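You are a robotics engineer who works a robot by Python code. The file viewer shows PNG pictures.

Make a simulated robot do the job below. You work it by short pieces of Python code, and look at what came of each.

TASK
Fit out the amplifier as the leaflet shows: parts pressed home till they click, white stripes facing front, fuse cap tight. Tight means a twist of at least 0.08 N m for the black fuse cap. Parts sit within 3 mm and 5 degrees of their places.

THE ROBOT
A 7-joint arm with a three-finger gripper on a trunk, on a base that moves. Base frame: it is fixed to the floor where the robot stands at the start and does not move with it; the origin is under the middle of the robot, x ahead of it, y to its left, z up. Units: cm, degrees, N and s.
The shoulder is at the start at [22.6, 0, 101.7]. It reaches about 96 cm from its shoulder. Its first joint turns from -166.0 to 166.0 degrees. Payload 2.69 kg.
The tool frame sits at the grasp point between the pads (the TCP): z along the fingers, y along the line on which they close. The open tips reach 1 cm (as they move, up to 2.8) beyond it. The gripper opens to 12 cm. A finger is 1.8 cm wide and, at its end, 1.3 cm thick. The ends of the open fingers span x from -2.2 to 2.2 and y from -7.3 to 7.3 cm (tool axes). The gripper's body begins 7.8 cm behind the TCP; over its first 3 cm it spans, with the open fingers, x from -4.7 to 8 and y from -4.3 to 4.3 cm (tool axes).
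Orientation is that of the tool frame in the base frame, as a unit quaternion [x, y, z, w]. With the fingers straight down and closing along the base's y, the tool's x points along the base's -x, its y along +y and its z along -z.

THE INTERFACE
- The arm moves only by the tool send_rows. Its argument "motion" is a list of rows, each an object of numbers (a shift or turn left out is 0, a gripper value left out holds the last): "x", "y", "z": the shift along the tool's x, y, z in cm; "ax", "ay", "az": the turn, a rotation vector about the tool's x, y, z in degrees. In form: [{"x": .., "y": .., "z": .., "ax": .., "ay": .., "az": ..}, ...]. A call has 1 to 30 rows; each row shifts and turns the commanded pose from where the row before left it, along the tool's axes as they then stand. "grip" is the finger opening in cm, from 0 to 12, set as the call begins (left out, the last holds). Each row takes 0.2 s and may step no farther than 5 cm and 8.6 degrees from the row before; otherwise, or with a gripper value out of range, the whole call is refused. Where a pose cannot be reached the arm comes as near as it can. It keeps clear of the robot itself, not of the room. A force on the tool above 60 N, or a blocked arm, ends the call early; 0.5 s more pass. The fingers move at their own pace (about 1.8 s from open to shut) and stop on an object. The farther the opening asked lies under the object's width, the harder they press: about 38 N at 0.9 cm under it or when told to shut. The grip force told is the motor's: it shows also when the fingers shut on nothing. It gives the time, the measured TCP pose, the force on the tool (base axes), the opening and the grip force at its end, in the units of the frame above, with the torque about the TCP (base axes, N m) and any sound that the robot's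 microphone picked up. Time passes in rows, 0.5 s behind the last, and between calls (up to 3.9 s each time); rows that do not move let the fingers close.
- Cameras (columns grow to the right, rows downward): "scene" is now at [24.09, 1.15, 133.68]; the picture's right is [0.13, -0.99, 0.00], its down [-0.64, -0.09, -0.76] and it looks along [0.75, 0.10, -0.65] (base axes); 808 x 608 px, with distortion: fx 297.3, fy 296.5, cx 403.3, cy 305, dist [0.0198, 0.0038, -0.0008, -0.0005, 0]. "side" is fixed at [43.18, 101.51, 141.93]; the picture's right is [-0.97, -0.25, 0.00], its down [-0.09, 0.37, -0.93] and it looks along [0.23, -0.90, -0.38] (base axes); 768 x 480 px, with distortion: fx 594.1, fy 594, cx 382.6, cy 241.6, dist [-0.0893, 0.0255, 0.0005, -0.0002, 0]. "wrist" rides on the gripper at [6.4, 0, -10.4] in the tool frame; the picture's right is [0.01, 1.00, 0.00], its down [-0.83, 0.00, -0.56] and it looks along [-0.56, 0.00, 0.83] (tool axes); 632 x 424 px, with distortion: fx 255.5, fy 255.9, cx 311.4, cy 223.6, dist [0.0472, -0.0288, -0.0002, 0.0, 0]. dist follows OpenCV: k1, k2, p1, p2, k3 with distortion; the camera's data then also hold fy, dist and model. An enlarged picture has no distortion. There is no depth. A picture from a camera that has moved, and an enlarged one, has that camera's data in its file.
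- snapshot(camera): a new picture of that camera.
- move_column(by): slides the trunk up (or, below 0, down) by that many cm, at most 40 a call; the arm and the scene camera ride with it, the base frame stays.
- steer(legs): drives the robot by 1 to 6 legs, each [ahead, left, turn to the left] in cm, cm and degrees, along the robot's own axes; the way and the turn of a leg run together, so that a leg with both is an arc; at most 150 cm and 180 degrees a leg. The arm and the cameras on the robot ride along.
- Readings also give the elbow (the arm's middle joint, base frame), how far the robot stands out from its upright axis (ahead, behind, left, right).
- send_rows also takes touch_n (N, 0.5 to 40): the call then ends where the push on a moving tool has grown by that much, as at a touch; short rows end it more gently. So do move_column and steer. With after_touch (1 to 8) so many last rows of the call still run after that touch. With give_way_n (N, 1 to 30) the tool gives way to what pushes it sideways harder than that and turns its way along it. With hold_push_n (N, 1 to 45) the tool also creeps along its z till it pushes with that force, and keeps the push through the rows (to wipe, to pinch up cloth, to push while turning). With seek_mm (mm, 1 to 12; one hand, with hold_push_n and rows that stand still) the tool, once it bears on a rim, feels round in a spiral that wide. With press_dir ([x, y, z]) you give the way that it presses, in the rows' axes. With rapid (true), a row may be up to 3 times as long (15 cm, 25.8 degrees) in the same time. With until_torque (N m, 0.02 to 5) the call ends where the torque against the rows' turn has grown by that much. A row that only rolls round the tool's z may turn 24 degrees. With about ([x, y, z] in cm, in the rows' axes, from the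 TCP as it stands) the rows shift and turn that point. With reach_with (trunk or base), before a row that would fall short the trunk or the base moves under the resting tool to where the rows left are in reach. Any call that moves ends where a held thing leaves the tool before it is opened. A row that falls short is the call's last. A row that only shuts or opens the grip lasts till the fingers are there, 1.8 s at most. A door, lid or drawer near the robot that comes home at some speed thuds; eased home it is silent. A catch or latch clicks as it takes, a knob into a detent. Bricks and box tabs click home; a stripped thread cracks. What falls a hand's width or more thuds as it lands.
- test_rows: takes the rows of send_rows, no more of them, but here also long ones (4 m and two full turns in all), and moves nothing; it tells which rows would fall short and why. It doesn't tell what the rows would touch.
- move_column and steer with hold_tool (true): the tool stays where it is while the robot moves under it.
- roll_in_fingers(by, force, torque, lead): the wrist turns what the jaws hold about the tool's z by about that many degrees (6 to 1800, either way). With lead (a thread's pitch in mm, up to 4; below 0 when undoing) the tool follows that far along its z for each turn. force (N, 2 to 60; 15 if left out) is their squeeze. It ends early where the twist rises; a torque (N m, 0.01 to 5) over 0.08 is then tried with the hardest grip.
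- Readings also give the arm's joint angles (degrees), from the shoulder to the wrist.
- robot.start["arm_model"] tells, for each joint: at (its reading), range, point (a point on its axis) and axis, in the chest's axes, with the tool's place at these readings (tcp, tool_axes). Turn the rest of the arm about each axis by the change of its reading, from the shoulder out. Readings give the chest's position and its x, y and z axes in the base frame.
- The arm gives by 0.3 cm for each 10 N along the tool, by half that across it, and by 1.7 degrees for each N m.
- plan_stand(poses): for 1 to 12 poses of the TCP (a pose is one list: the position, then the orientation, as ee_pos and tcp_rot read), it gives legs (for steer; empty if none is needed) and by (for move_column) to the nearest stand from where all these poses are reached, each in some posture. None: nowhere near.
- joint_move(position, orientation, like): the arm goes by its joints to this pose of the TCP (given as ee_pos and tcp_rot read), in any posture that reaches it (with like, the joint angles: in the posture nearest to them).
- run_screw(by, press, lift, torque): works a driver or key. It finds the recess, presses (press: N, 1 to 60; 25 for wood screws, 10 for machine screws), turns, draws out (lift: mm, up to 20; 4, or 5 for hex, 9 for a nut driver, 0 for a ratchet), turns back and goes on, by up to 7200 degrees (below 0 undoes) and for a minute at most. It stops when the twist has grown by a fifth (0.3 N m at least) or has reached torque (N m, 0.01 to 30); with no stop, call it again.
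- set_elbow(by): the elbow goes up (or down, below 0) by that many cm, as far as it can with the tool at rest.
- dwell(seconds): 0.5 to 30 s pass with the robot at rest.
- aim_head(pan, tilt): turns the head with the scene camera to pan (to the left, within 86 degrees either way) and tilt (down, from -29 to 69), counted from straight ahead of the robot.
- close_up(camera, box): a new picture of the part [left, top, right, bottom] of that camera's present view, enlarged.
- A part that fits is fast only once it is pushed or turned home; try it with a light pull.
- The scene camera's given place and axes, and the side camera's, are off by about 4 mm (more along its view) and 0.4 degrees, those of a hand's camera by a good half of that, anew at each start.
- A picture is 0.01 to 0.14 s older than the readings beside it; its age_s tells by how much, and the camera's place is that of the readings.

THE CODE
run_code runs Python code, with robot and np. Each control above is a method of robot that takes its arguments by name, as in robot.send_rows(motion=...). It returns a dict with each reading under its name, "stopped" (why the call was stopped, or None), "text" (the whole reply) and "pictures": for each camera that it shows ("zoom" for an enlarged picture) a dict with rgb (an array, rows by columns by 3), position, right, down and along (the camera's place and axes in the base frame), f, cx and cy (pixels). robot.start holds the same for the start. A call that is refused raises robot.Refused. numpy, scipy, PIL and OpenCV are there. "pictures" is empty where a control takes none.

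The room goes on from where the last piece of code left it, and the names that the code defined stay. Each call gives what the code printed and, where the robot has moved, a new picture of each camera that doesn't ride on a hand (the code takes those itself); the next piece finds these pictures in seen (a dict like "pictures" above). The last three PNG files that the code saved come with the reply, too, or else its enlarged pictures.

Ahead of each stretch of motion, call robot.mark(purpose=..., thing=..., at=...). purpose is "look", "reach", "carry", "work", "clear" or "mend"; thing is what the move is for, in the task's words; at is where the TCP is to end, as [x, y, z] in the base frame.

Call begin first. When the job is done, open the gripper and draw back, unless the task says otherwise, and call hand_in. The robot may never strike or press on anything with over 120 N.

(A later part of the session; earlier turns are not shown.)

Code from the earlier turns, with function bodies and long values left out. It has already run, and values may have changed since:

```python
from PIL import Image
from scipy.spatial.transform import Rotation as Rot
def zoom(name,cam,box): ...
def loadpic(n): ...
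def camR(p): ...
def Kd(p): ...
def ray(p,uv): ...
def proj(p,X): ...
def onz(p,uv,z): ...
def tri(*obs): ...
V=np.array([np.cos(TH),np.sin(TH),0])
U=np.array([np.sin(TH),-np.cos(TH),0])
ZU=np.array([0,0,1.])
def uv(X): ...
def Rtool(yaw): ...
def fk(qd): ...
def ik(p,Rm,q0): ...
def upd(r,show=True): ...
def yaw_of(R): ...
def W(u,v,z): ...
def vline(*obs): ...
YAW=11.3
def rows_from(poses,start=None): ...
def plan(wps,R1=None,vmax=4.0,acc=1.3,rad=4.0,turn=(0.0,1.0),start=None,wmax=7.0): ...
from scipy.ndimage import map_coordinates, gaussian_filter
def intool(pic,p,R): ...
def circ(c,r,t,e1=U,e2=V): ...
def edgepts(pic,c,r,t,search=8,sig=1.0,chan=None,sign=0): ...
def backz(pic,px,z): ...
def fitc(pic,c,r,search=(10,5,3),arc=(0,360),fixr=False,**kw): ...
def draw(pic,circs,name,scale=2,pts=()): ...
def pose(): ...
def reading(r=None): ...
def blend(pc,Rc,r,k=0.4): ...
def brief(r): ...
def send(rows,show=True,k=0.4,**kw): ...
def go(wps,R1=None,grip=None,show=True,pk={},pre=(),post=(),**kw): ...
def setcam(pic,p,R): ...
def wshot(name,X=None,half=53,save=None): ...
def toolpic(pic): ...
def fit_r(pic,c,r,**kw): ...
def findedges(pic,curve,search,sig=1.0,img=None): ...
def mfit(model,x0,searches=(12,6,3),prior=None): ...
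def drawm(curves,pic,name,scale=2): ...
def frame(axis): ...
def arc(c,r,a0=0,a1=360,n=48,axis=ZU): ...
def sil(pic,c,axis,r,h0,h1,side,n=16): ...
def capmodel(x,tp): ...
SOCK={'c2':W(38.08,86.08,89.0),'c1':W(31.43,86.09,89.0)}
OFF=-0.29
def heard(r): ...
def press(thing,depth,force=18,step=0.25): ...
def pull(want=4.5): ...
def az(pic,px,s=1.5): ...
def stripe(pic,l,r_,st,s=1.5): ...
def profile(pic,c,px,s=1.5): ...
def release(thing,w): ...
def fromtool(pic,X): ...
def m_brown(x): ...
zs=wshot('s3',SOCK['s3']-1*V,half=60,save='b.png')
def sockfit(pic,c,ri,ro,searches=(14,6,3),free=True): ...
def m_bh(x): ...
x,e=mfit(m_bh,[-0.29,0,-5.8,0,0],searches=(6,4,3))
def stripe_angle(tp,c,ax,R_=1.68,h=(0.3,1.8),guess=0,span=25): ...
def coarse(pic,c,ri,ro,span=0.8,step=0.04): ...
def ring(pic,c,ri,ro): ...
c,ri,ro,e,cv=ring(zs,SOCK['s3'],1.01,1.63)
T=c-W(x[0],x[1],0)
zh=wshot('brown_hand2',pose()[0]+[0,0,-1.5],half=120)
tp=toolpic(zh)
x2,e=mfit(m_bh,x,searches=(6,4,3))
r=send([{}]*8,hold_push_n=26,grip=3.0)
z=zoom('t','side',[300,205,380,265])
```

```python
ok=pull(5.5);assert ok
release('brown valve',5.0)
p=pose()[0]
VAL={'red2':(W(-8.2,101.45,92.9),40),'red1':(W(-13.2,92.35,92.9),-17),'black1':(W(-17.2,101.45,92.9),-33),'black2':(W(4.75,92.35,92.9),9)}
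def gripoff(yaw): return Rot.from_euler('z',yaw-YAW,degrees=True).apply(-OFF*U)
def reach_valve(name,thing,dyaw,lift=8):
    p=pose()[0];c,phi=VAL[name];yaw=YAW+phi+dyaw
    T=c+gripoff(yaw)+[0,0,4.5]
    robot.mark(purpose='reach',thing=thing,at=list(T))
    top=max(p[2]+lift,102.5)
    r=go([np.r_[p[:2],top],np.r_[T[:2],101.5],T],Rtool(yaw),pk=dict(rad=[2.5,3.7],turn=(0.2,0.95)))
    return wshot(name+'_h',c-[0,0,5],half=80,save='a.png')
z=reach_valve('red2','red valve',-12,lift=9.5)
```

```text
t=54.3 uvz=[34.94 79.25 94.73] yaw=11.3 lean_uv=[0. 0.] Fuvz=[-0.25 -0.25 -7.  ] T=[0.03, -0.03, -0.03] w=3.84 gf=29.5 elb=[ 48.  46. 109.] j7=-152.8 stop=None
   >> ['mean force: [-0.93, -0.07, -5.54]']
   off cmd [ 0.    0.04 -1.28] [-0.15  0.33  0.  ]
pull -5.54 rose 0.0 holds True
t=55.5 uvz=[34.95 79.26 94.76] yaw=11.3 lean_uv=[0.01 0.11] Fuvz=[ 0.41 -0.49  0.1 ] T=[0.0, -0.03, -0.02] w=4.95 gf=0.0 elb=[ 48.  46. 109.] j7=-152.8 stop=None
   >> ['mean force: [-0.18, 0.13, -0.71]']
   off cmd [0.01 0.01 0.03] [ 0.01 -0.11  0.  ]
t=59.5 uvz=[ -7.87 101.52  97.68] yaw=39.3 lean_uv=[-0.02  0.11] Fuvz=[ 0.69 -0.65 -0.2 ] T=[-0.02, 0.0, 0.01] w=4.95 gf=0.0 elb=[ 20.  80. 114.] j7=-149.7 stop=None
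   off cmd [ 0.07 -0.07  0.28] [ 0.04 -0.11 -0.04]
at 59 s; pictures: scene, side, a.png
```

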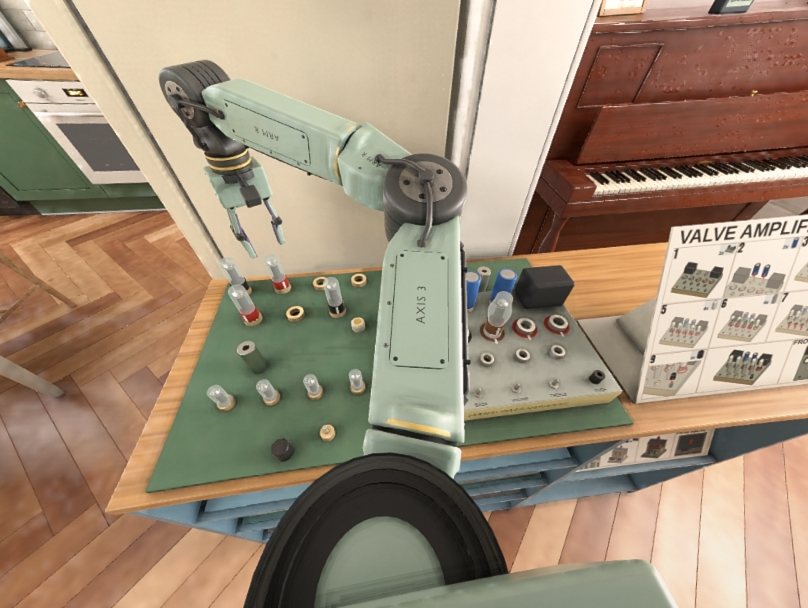

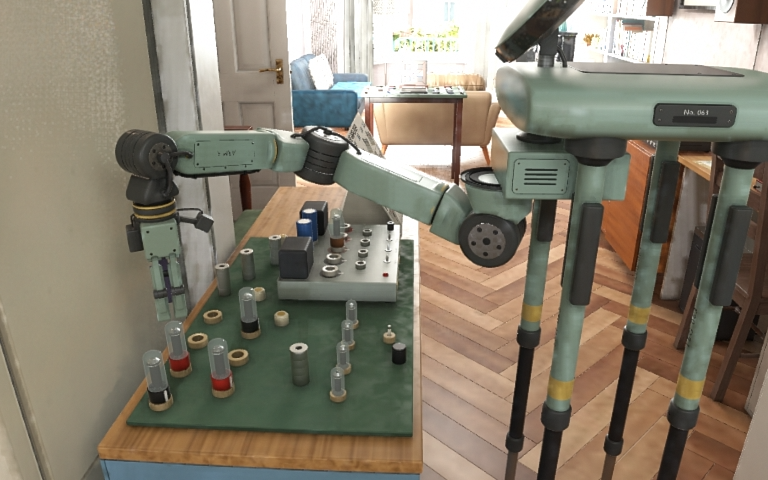

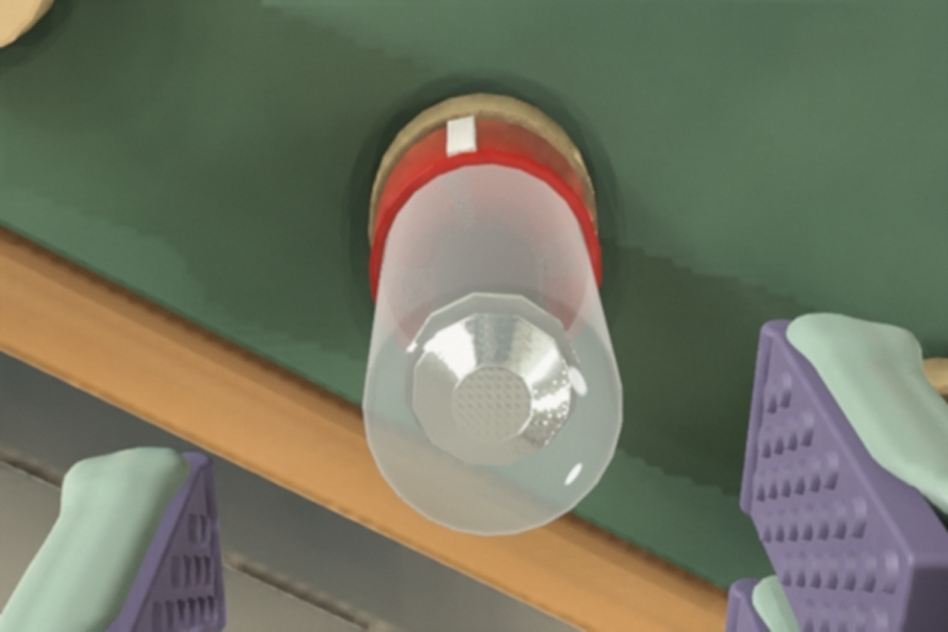

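```python
tp=toolpic(z);h0=z['tcp'][2]
def m0(x):
    c=W(x[0],x[1],x[2])
    return [(tp,arc(c+[0,0,2.1],1.65,170,370,40)),(tp,arc(c+[0,0,2.1],x[3],205,335,30)),(tp,arc(c+[0,0,x[4]],x[3],0,180,40)),(tp,sil(tp,c,ZU,x[3],3.5,7.3,1)),(tp,sil(tp,c,ZU,x[3],3.5,7.3,-1)),(tp,arc(c-[0,0,1.2],1.78,215,325,16))]
x,e=mfit(m0,[-0.3,0,84.0-h0,1.46,7.9],searches=(8,5,3));print(x,x[2]+h0,e)
drawm(m0(x),tp,'a.png');print(stripe_angle(tp,W(*x[:3]),ZU,guess=12))
```

```text
[ -0.51   0.72 -16.2    1.65   8.27] 81.30905698990767 0.20074389924340524
(np.float64(13.55), np.float64(16.1))
at 59 s; pictures: a.png
```

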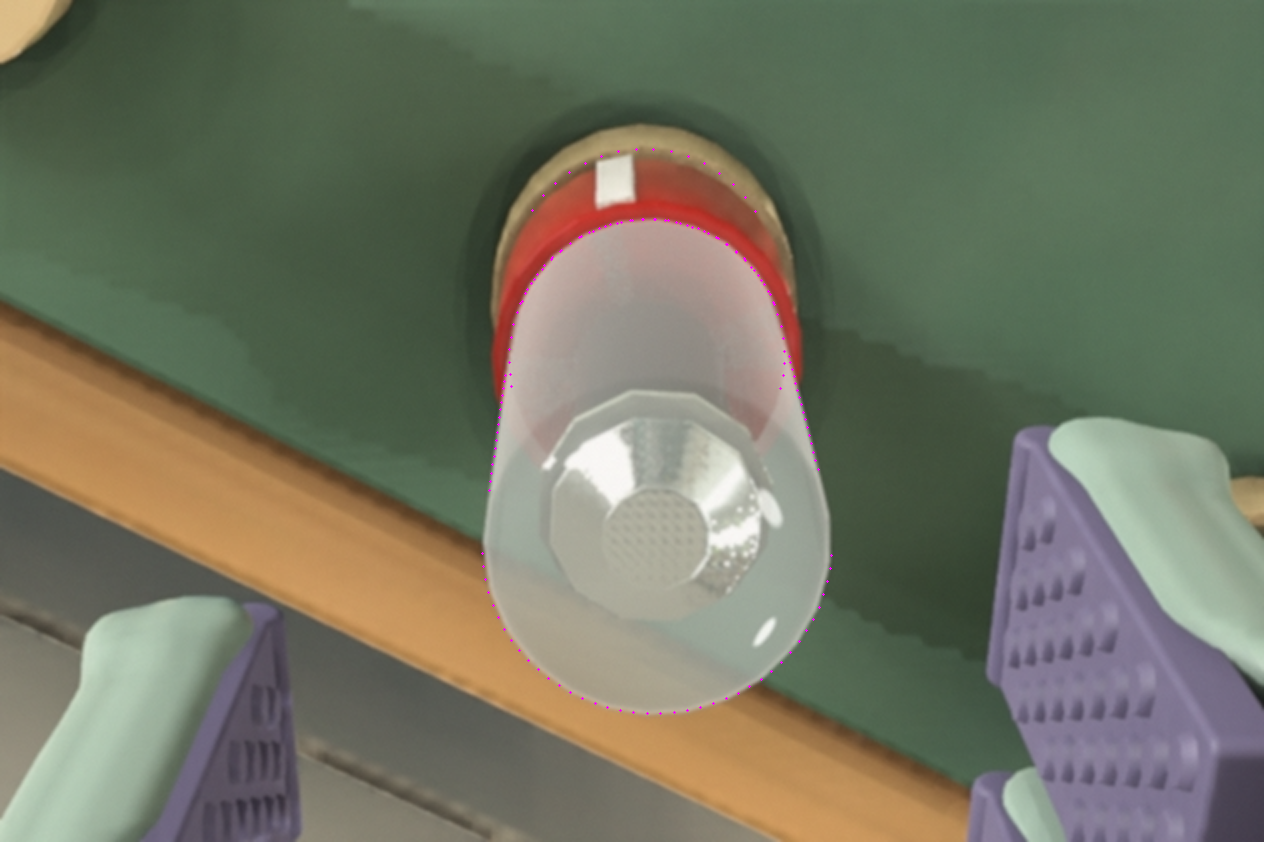

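```python
def m1(x):
    c=W(x[0],x[1],83.95-h0)
    return [(tp,arc(c+[0,0,2.1],x[2],205,335,30)),(tp,arc(c+[0,0,x[3]],x[2],0,180,40)),(tp,sil(tp,c,ZU,x[2],3.5,7.3,1)),(tp,sil(tp,c,ZU,x[2],3.5,7.3,-1))]
x,e=mfit(m1,[-0.45,0.1,1.46,7.7],searches=(8,5,3));print(x,e)
c=W(x[0],x[1],83.95-h0)
drawm(m1(x)+[(tp,arc(c+[0,0,2.1],1.65,170,370,40)),(tp,arc(c,1.65,200,340,30)),(tp,arc(c-[0,0,1.15],1.78,215,325,16))],tp,'a.png');print(stripe_angle(tp,c,ZU,guess=12))
```

```text
code17:39: RuntimeWarning: invalid value encountered in sqrt
  off=r*(d*r/D+side*w*np.sqrt(1-(r/D)**2));return c+off+np.linspace(h0,h1,n)[:,None]*a
[-0.46 -0.05  1.47  7.63] 0.2563635894403039
(np.float64(12.3), np.float64(13.8))
at 59 s; pictures: a.png
```

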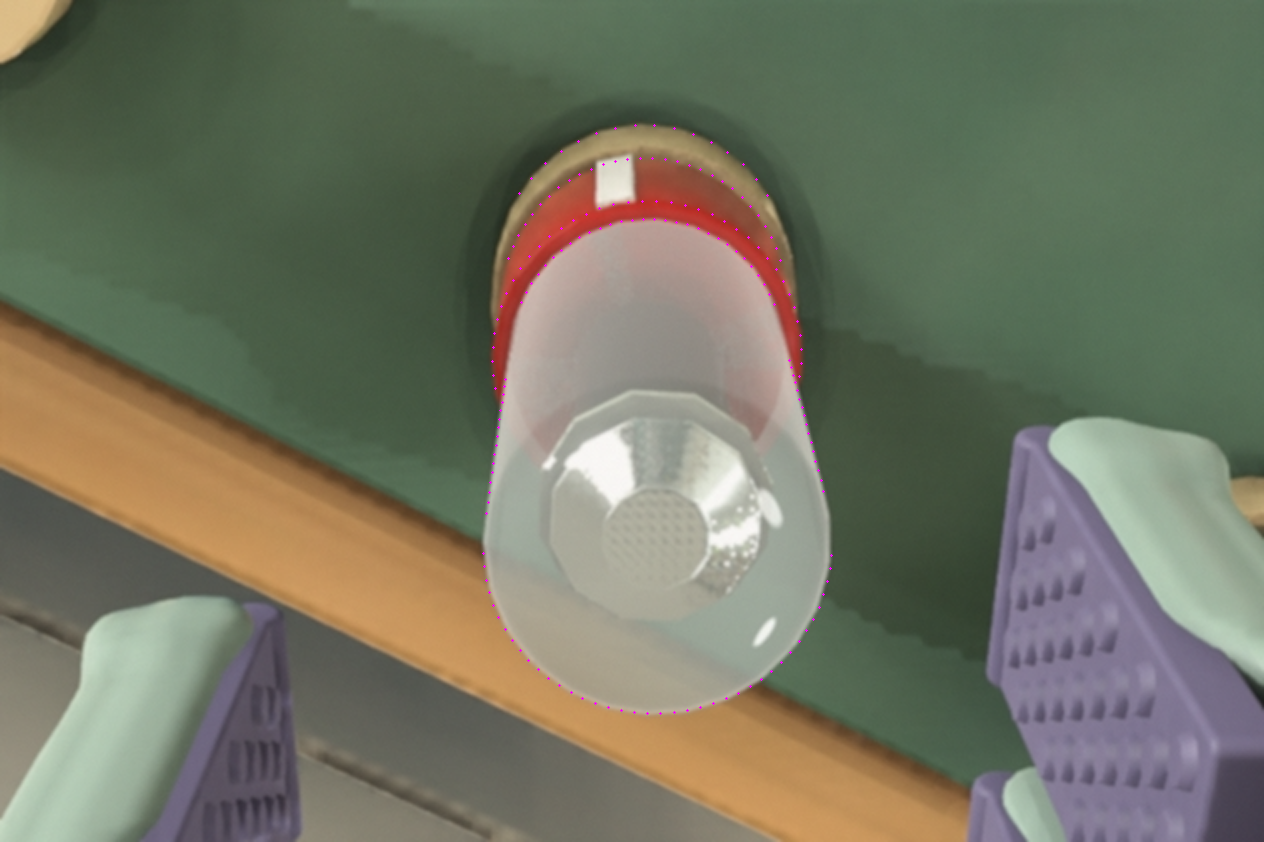

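```python
LAY={f's{i+1}':W(22.2+6.275*i,79.27,89.05) for i in range(5)};LAY.update({f'm{i+1}':W(25.33+6.277*i,73.19,89.05) for i in range(4)})
def fit_valve_rest(pic,guess):
    tp=toolpic(pic);h0=pic['tcp'][2]
    def m(x):
        c=W(x[0],x[1],x[2]-h0)
        return [(tp,arc(c+[0,0,2.1],1.47,205,335,30)),(tp,arc(c+[0,0,7.63],1.47,0,180,40)),(tp,sil(tp,c,ZU,1.47,3.5,7.3,1)),(tp,sil(tp,c,ZU,1.47,3.5,7.3,-1))]
    best=None
    for du in (-0.15,0.15):
      for dv in (-0.15,0.15):
        x,e=mfit(m,[OFF+du,dv,83.95],searches=(14,6,3),prior=lambda x:[(x[2]-83.95)*3])
        if best is None or e<best[1]: best=(x,e)
    x,e=best;c=W(x[0],x[1],x[2]-h0);phi=stripe_angle(tp,c,ZU,guess=guess)
    drawm(m(x)+[(tp,arc(c,1.65,200,340,30))],tp,'a.png');print('valve',x,e,phi)
    return x,phi[0],e
def grip_valve(pic,x,thing):
    T=fromtool(pic,W(x[0]-OFF,x[1]-0.05,0));T[2]=x[2]+7.25
    robot.mark(purpose='reach',thing=thing,at=list(T))
    go([T],Rtool(yaw_of(pic['R'])),grip=4.4,pk=dict(vmax=2.5,acc=1.0))
    return send([{}],grip=2.05)
def carry_valve(sock,thing,phi,over):
    p=pose()[0];yaw=YAW-phi;T=LAY[sock]+gripoff(yaw);T[2]=101.5
    robot.mark(purpose='carry',thing=thing,at=list(T))
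    wps=[np.r_[p[:2],104.5]]+over+[T]
    return go(wps,Rtool(yaw),pk=dict(rad=[6]+[3]*(len(over)),turn=(0.15,0.75)))
def register(pic,names,half=(),guess=None):
    """place of the amplifier from its socket rings: returns a function of a socket's name"""
    def place(x,k):
        d=LAY[k]-LAY['s3'];return LAY['s3']+Rot.from_euler('z',x[3],degrees=True).apply(d)+W(*x[:3])
    def m(x):
        o=[]
        for k in list(names)+list(half):
            ri,ro=(1.005,1.63) if k[0]=='s' else (0.67,1.135);c=place(x,k)
            if k in half: o+=[(pic,arc(c,ri,215,325,24))]
            else: o+=[(pic,arc(c,ri,n=40)),(pic,arc(c,ro,-10,190,24))]
        return o
    k=names[0];c0=coarse(pic,LAY[k],*((1.005,1.63) if k[0]=='s' else (0.67,1.135)));d=uv(c0-LAY[k])
    x,e=mfit(m,[d[0],d[1],0,0],searches=(3,2,2));print('amp',x,e);drawm(m(x),pic,'b.png')
    return (lambda k:place(x,k)),x,e
def valve_inhand(name,guess):
    zh=wshot(name,pose()[0]+[0,0,-2.5],half=100);tp=toolpic(zh)
    def m(x):
        ax=W(x[3],x[4],1);ax/=np.linalg.norm(ax);c=W(*x[:3])
        return [(tp,arc(c+ax*2.1,1.47,205,335,30,ax)),(tp,arc(c+ax*7.63,1.47,20,160,30,ax)),(tp,sil(tp,c,ax,1.47,3.0,4.5,1,8)),(tp,sil(tp,c,ax,1.47,3.0,4.5,-1,8)),(tp,arc(c+ax*2.1,1.65,175,215,10,ax)),(tp,arc(c+ax*2.1,1.65,325,365,10,ax)),(tp,arc(c,1.65,205,335,30,ax))]
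    x,e=mfit(m,[OFF,0.05,-7.25,0,0],searches=(7,4,3),prior=lambda x:[(x[2]+7.25)*8,x[4]*40])
    phi=stripe_angle(tp,W(*x[:3]),W(x[3],x[4],1),guess=guess);print('in hand',x[:3],np.degrees(x[3:]),e,phi);drawm(m(x),tp,'a.png')
    return x,phi[0],e
x,phi,e=fit_valve_rest(z,12)
grip_valve(z,x,'red valve')
carry_valve('s5','red valve',phi,[W(28,81,108.3),W(43,79.5,108.3)])
xh,phi,e=valve_inhand('red2_hand',phi)
sv=wshot('sv3',LAY['m4']+2*V-2*U,half=150,save='c.png')
place,xa,e=register(sv,['m4','m3','s4'],['s5'])
```

```text
valve [-0.46 -0.05 83.95] 0.24842159642371375 (np.float64(12.3), np.float64(13.8))
t=60.7 uvz=[ -8.01 101.47  91.37] yaw=39.3 lean_uv=[-0.02  0.11] Fuvz=[-0.18  0.14 -0.7 ] T=[0.0, 0.01, 0.02] w=4.36 gf=0.0 elb=[ 21.  81. 111.] j7=-147.4 stop=None
   off cmd [0.   0.08 0.17] [ 0.04 -0.11 -0.02]
t=61.7 uvz=[ -8.08 101.58  91.38] yaw=39.3 lean_uv=[-0.02  0.11] Fuvz=[ 0.47 -0.2  -0.7 ] T=[0.02, -0.01, -0.02] w=2.96 gf=28.3 elb=[ 21.  81. 111.] j7=-147.5 stop=None
   >> ['mean force: [0.15, 0.27, 0.13]']
   off cmd [-0.07  0.16  0.11] [ 0.02 -0.06 -0.01]
t=66.5 uvz=[ 47.63  79.19 101.47] yaw=-1.3 lean_uv=[ 0.22 -0.05] Fuvz=[ 0.35  0.24 -0.7 ] T=[-0.01, 0.02, 0.03] w=2.96 gf=27.7 elb=[ 47.  45. 113.] j7=-162.7 stop=None
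   off cmd [ 0.05 -0.02 -0.03] [-0.23  0.   -0.26]
in hand [-0.28 -0.09 -7.23] [0.19 0.18] 0.48624221828992975 (np.float64(12.500000000000004), np.float64(14.4))
amp [0.18 0.05 0.07 0.11] 0.24741499133272185
at 67 s; pictures: scene, side, a.png, c.png, b.png
```

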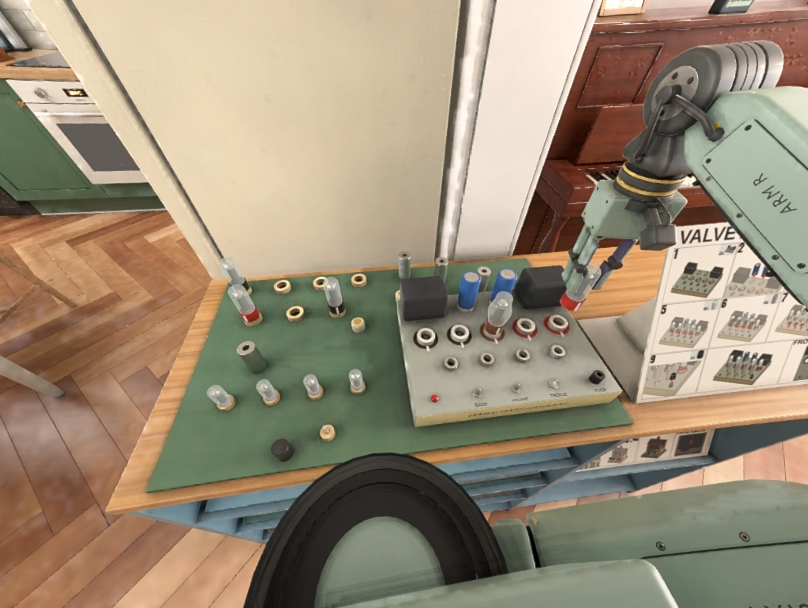

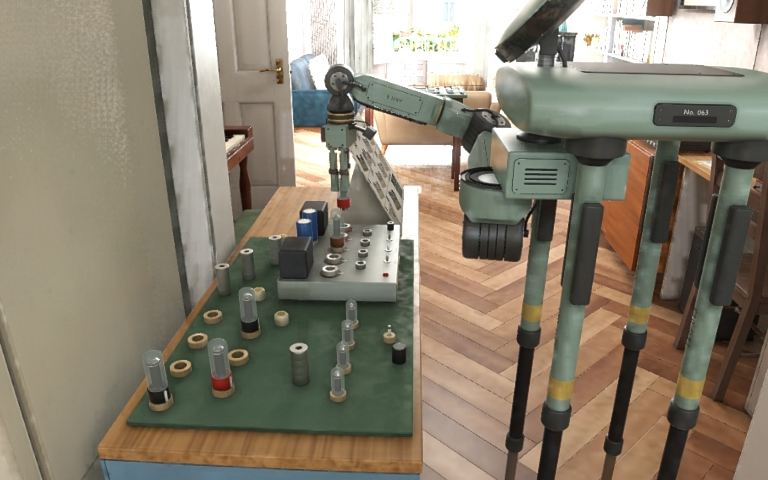

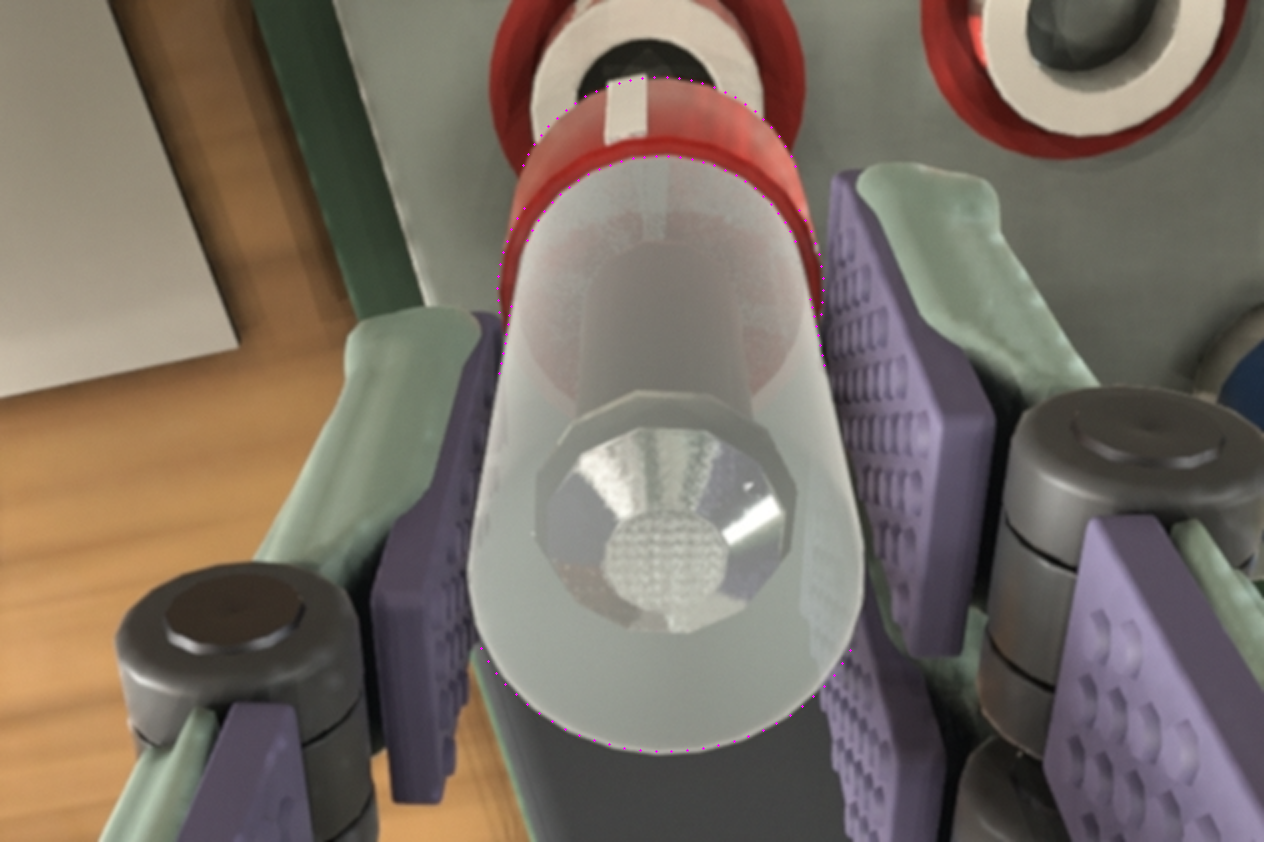

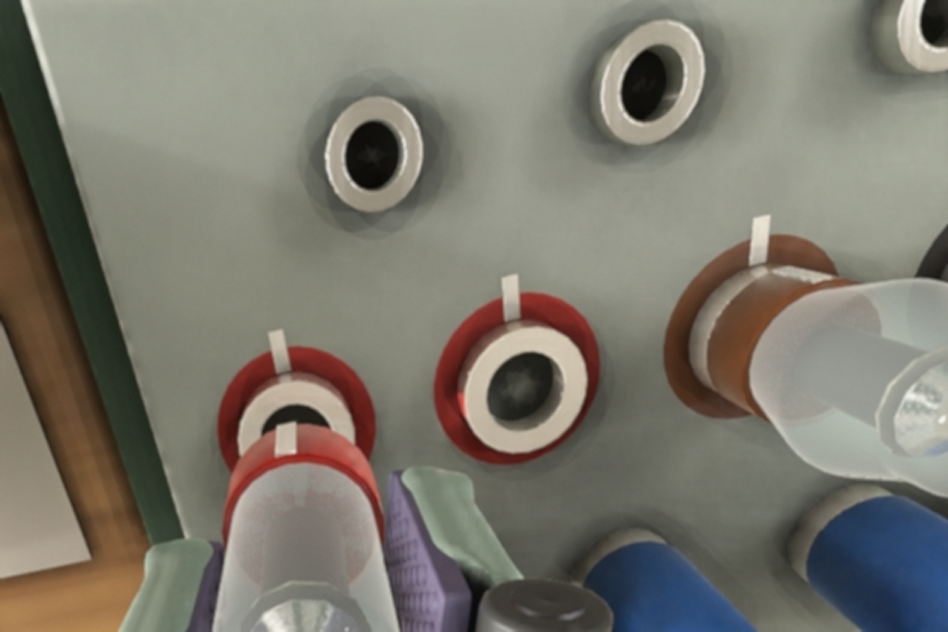

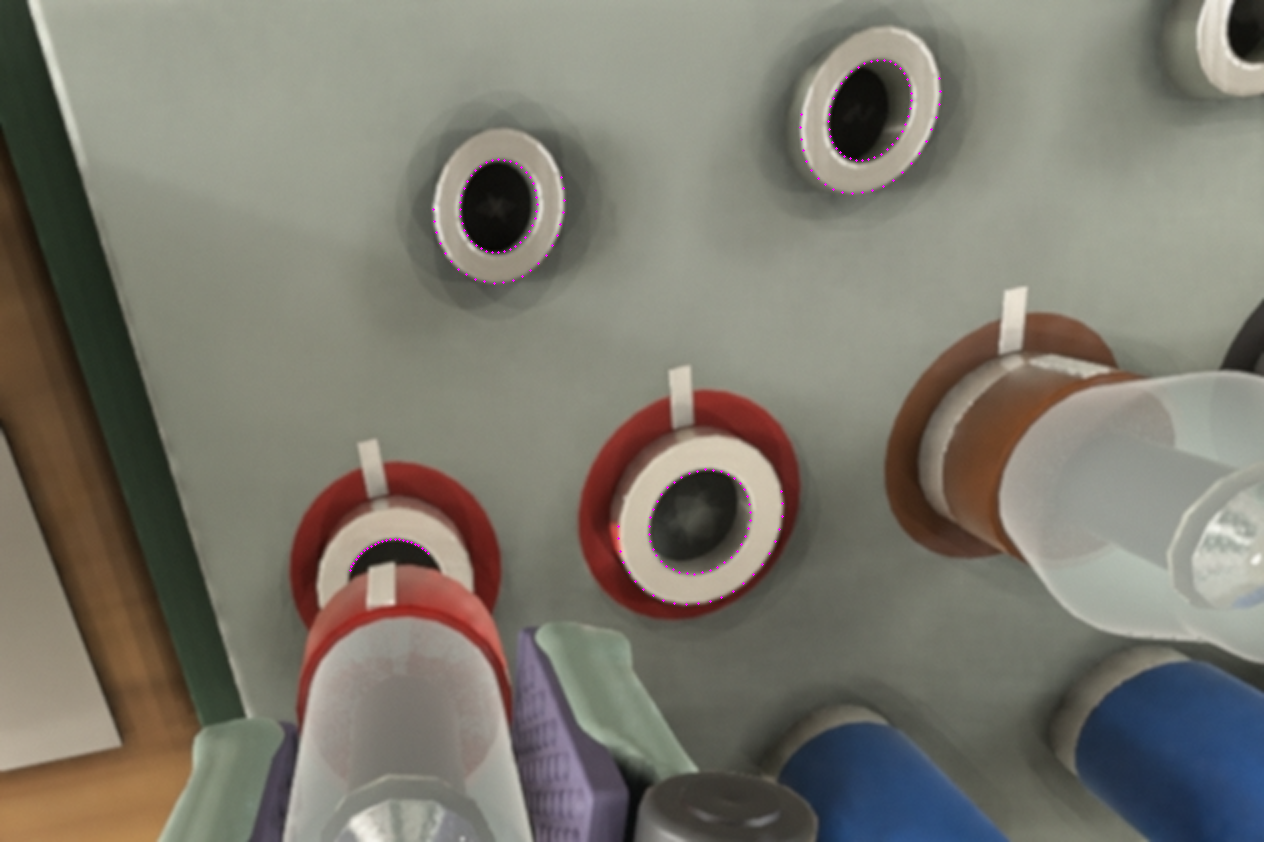

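```python
def insert_valve(sock,thing,xh,phi,place,xa,force=26):
    yaw=YAW+xa[3]*0.5-phi
    T=place(sock)-Rot.from_euler('z',yaw-YAW,degrees=True).apply(W(*xh[:3]))+[0,0,1.7];print('seat at',T[2]-1.7)
    robot.mark(purpose='carry',thing=thing,at=list(T))
    go([T],Rtool(yaw),pk=dict(vmax=2.0,acc=0.9))
    r=press(thing,1.7,force=force)
    return bool(heard(r)) and pull(6)
ok=insert_valve('s5','red valve',xh,phi,place,xa)
z=zoom('t','scene',[520,270,600,345]);Image.fromarray(z['rgb']).save('b.png')
z=wshot('t',pose()[0]+[0,0,-5],half=100,save='a.png')
```

```text
seat at 96.35206646817461
t=67.6 uvz=[47.78 79.54 98.09] yaw=-1.3 lean_uv=[ 0.34 -0.07] Fuvz=[ 0.18 -0.14  0.1 ] T=[0.03, 0.02, 0.0] w=2.96 gf=27.7 elb=[ 47.  45. 111.] j7=-162.1 stop=None
   off cmd [0.01 0.17 0.04] [-0.34  0.   -0.11]
t=70.9 uvz=[47.8  79.41 96.13] yaw=-1.3 lean_uv=[ 0.22 -0.05] Fuvz=[-1.04 -1.12  2.6 ] T=[0.03, 0.05, 0.03] w=2.96 gf=27.4 elb=[ 48.  44. 110.] j7=-161.9 stop=stopped in row 13: the force on the tool changed by as much as was asked; the commanded pose now lies on the row's line, as far along as the tool got
   >> ['heard: snap', "stopped in row 13: the force on the tool changed by as much as was asked; the commanded pose now lies on the row's line, as far along as the tool got"]
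   off cmd [ 0.01 -0.02  1.31] [-0.09  0.   -0.07]
t=71.7 uvz=[47.78 79.38 96.13] yaw=-1.4 lean_uv=[0.16 0.2 ] Fuvz=[ 0.94  2.67 -6.2 ] T=[0.05, -0.17, -0.01] w=2.96 gf=27.7 elb=[ 47.  44. 111.] j7=-162.7 stop=None
   >> ['mean force: [2.51, 0.24, -7.29]']
   off cmd [-0.02 -0.04 -0.37] [ 0.11 -0.23 -0.11]
pull -7.29 rose 0.0 holds True
at 72 s; pictures: scene, side, b.png, a.png
```

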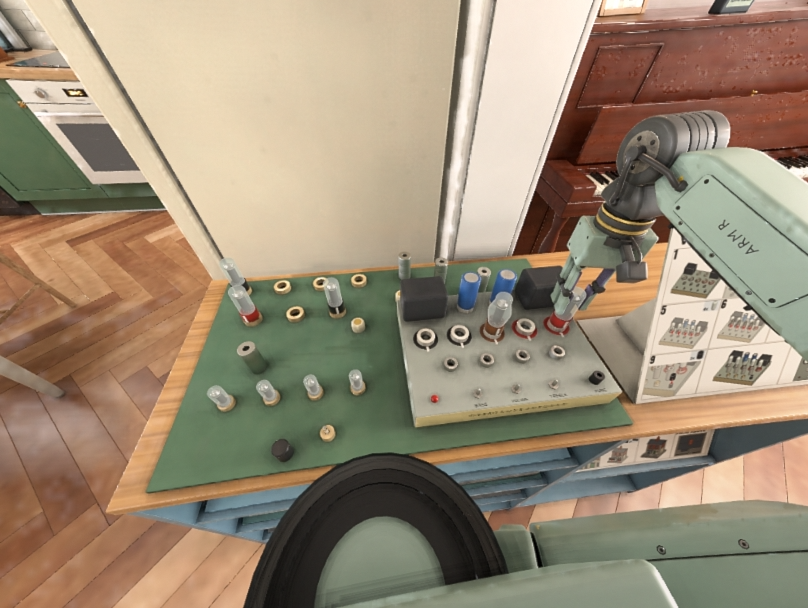

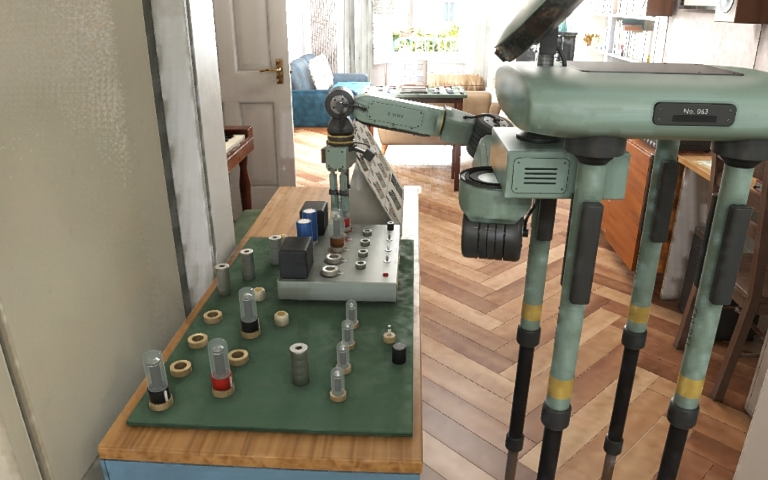

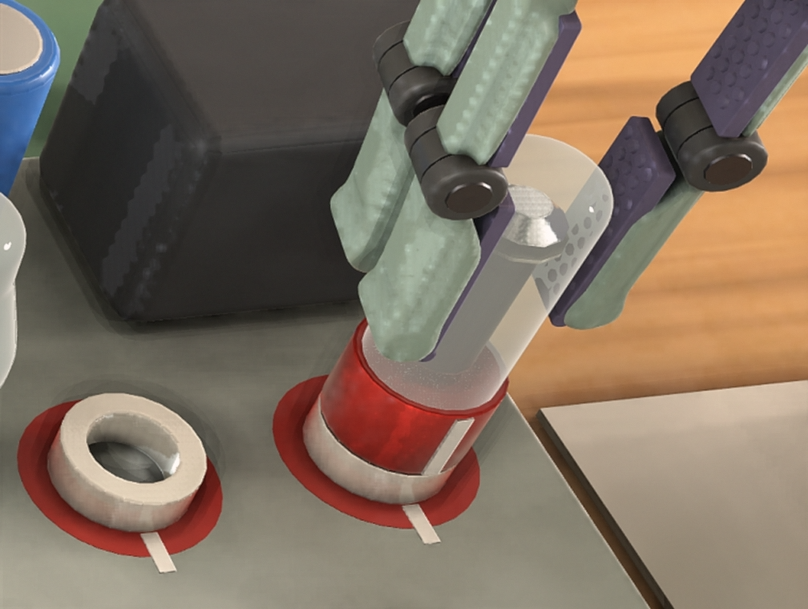

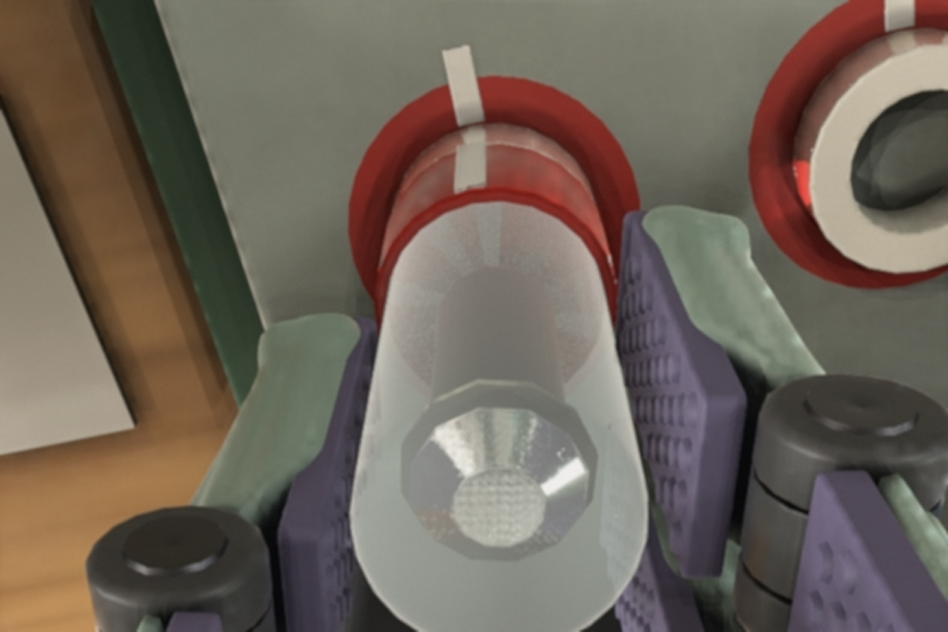

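```python
release('red valve',4.4)
z=reach_valve('red1','second red valve',0,lift=8.5)
x,phi,e=fit_valve_rest(z,0)
assert e<0.5 and abs(x[0]-OFF)<0.5 and abs(x[1])<0.5 and abs(phi)<8
Image.open('a.png').save('c.png')
grip_valve(z,x,'second red valve')
carry_valve('s4','second red valve',phi,[W(26,81,108.3),W(41.3,79.3,108.3)])
xh,phi,e=valve_inhand('red1_hand',phi)
sv=wshot('sv4',(LAY['m4']+LAY['m3'])/2+2.5*V,half=130)
place,xa,e=register(sv,['m4','m3'],['s4'])
```

```text
t=73.3 uvz=[47.79 79.37 96.14] yaw=-1.4 lean_uv=[0.16 0.2 ] Fuvz=[-0.18  0.14  0.4 ] T=[0.02, 0.02, 0.0] w=4.42 gf=0.1 elb=[ 47.  44. 111.] j7=-162.7 stop=None
   >> ['mean force: [-0.21, 0.01, -0.17]']
   off cmd [ 0.   -0.02 -0.21] [ 0.07 -0.14 -0.07]
t=77.9 uvz=[-13.04  91.83  97.74] yaw=-5.4 lean_uv=[-0.03 -0.11] Fuvz=[ 0.51 -1.02 -0.1 ] T=[0.0, 0.0, 0.0] w=4.42 gf=0.0 elb=[ 21.  79. 116.] j7=-88.5 stop=None
   off cmd [-0.12 -0.44  0.34] [0.01 0.11 0.31]
valve [-0.47  0.65 84.01] 0.32790585564341057 (np.float64(1.75), np.float64(14.3))
Traceback (most recent call last):
  File "code39", line 5, in <module>
    assert e<0.5 and abs(x[0]-OFF)<0.5 and abs(x[1])<0.5 and abs(phi)<8
           ^^^^^^^^^^^^^^^^^^^^^^^^^^^^^^^^^^^^^^^^^^^^^^^^^^^^^^^^^^^^
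AssertionError
at 78 s; pictures: scene, side, a.png
```

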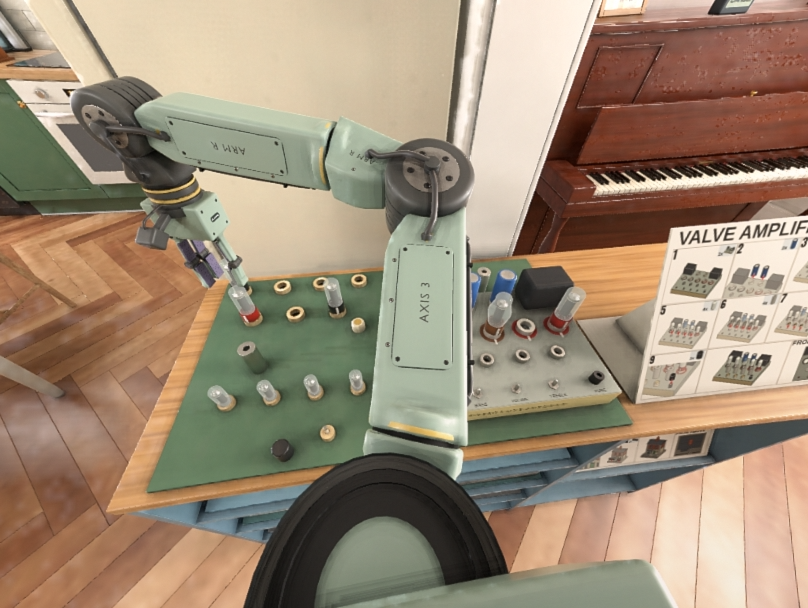

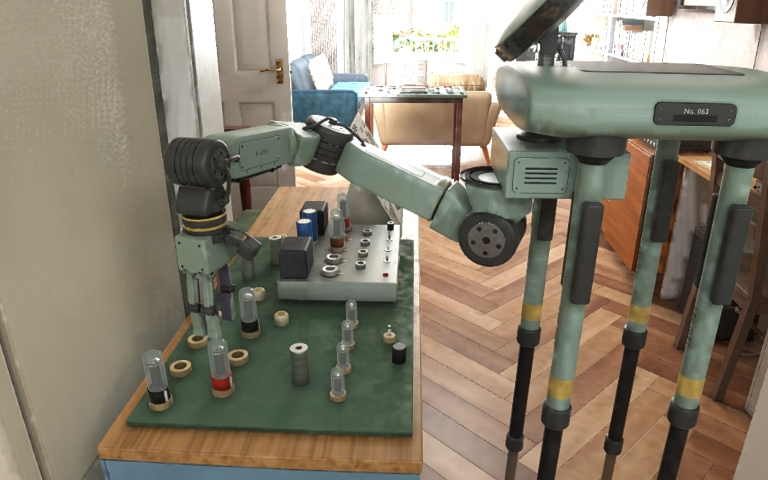

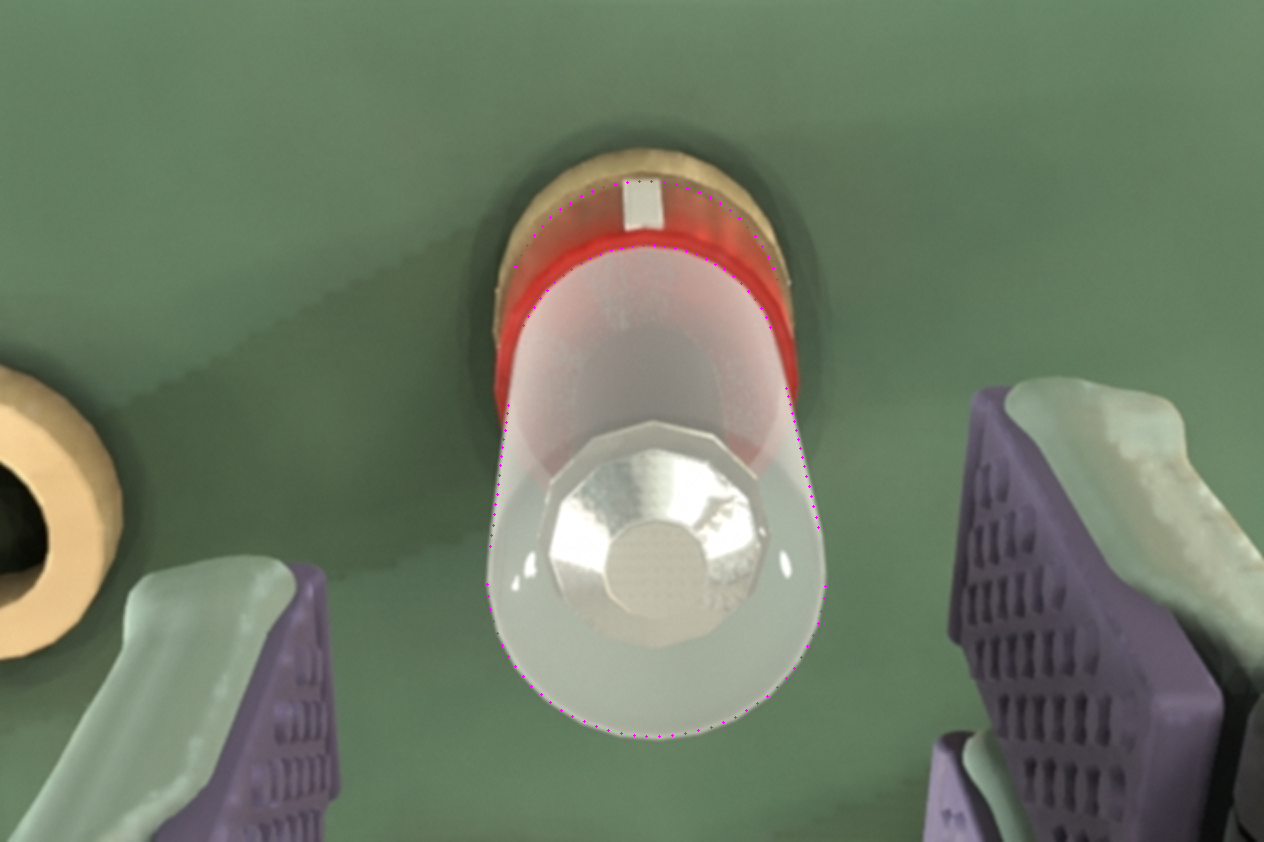

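```python
grip_valve(z,x,'second red valve')
carry_valve('s4','second red valve',phi,[W(26,81,108.3),W(41.3,79.3,108.3)])
xh,phi,e=valve_inhand('red1_hand',phi)
sv=wshot('sv4',(LAY['m4']+LAY['m3'])/2+2.5*V,half=130)
place,xa,e=register(sv,['m4','m3'],['s4'])
```

```text
t=79.2 uvz=[-13.12  92.51  91.41] yaw=-5.4 lean_uv=[-0.14 -0.08] Fuvz=[-0.51  0.51 -0.3 ] T=[-0.01, -0.01, 0.02] w=4.42 gf=0.0 elb=[ 21.  80. 113.] j7=-87.7 stop=None
   off cmd [-0.08  0.06  0.15] [0.12 0.11 0.  ]
t=80.2 uvz=[-13.11  92.53  91.4 ] yaw=-5.4 lean_uv=[-0.14 -0.08] Fuvz=[ 0.08 -0.12  0.8 ] T=[-0.01, 0.01, -0.01] w=2.93 gf=29.8 elb=[ 21.  80. 113.] j7=-87.7 stop=None
   >> ['mean force: [0.08, -0.13, -0.02]']
   off cmd [-0.04  0.06  0.08] [0.07 0.07 0.  ]
t=85.0 uvz=[ 41.41  79.09 101.59] yaw=9.6 lean_uv=[0.13 0.1 ] Fuvz=[-0.55  0.31 -0.2 ] T=[-0.03, 0.02, -0.01] w=2.93 gf=29.8 elb=[ 47.  45. 114.] j7=-163.9 stop=None
   off cmd [ 0.1  -0.17  0.09] [-0.1  -0.12  0.09]
in hand [-0.26 -0.04 -7.24] [-0.2  -0.34] 0.48086472635647415 (np.float64(2.0), np.float64(13.9))
amp [ 0.03 -0.03  0.02 -0.02] 0.24202134510300805
at 85 s; pictures: scene, side, a.png, b.png
```

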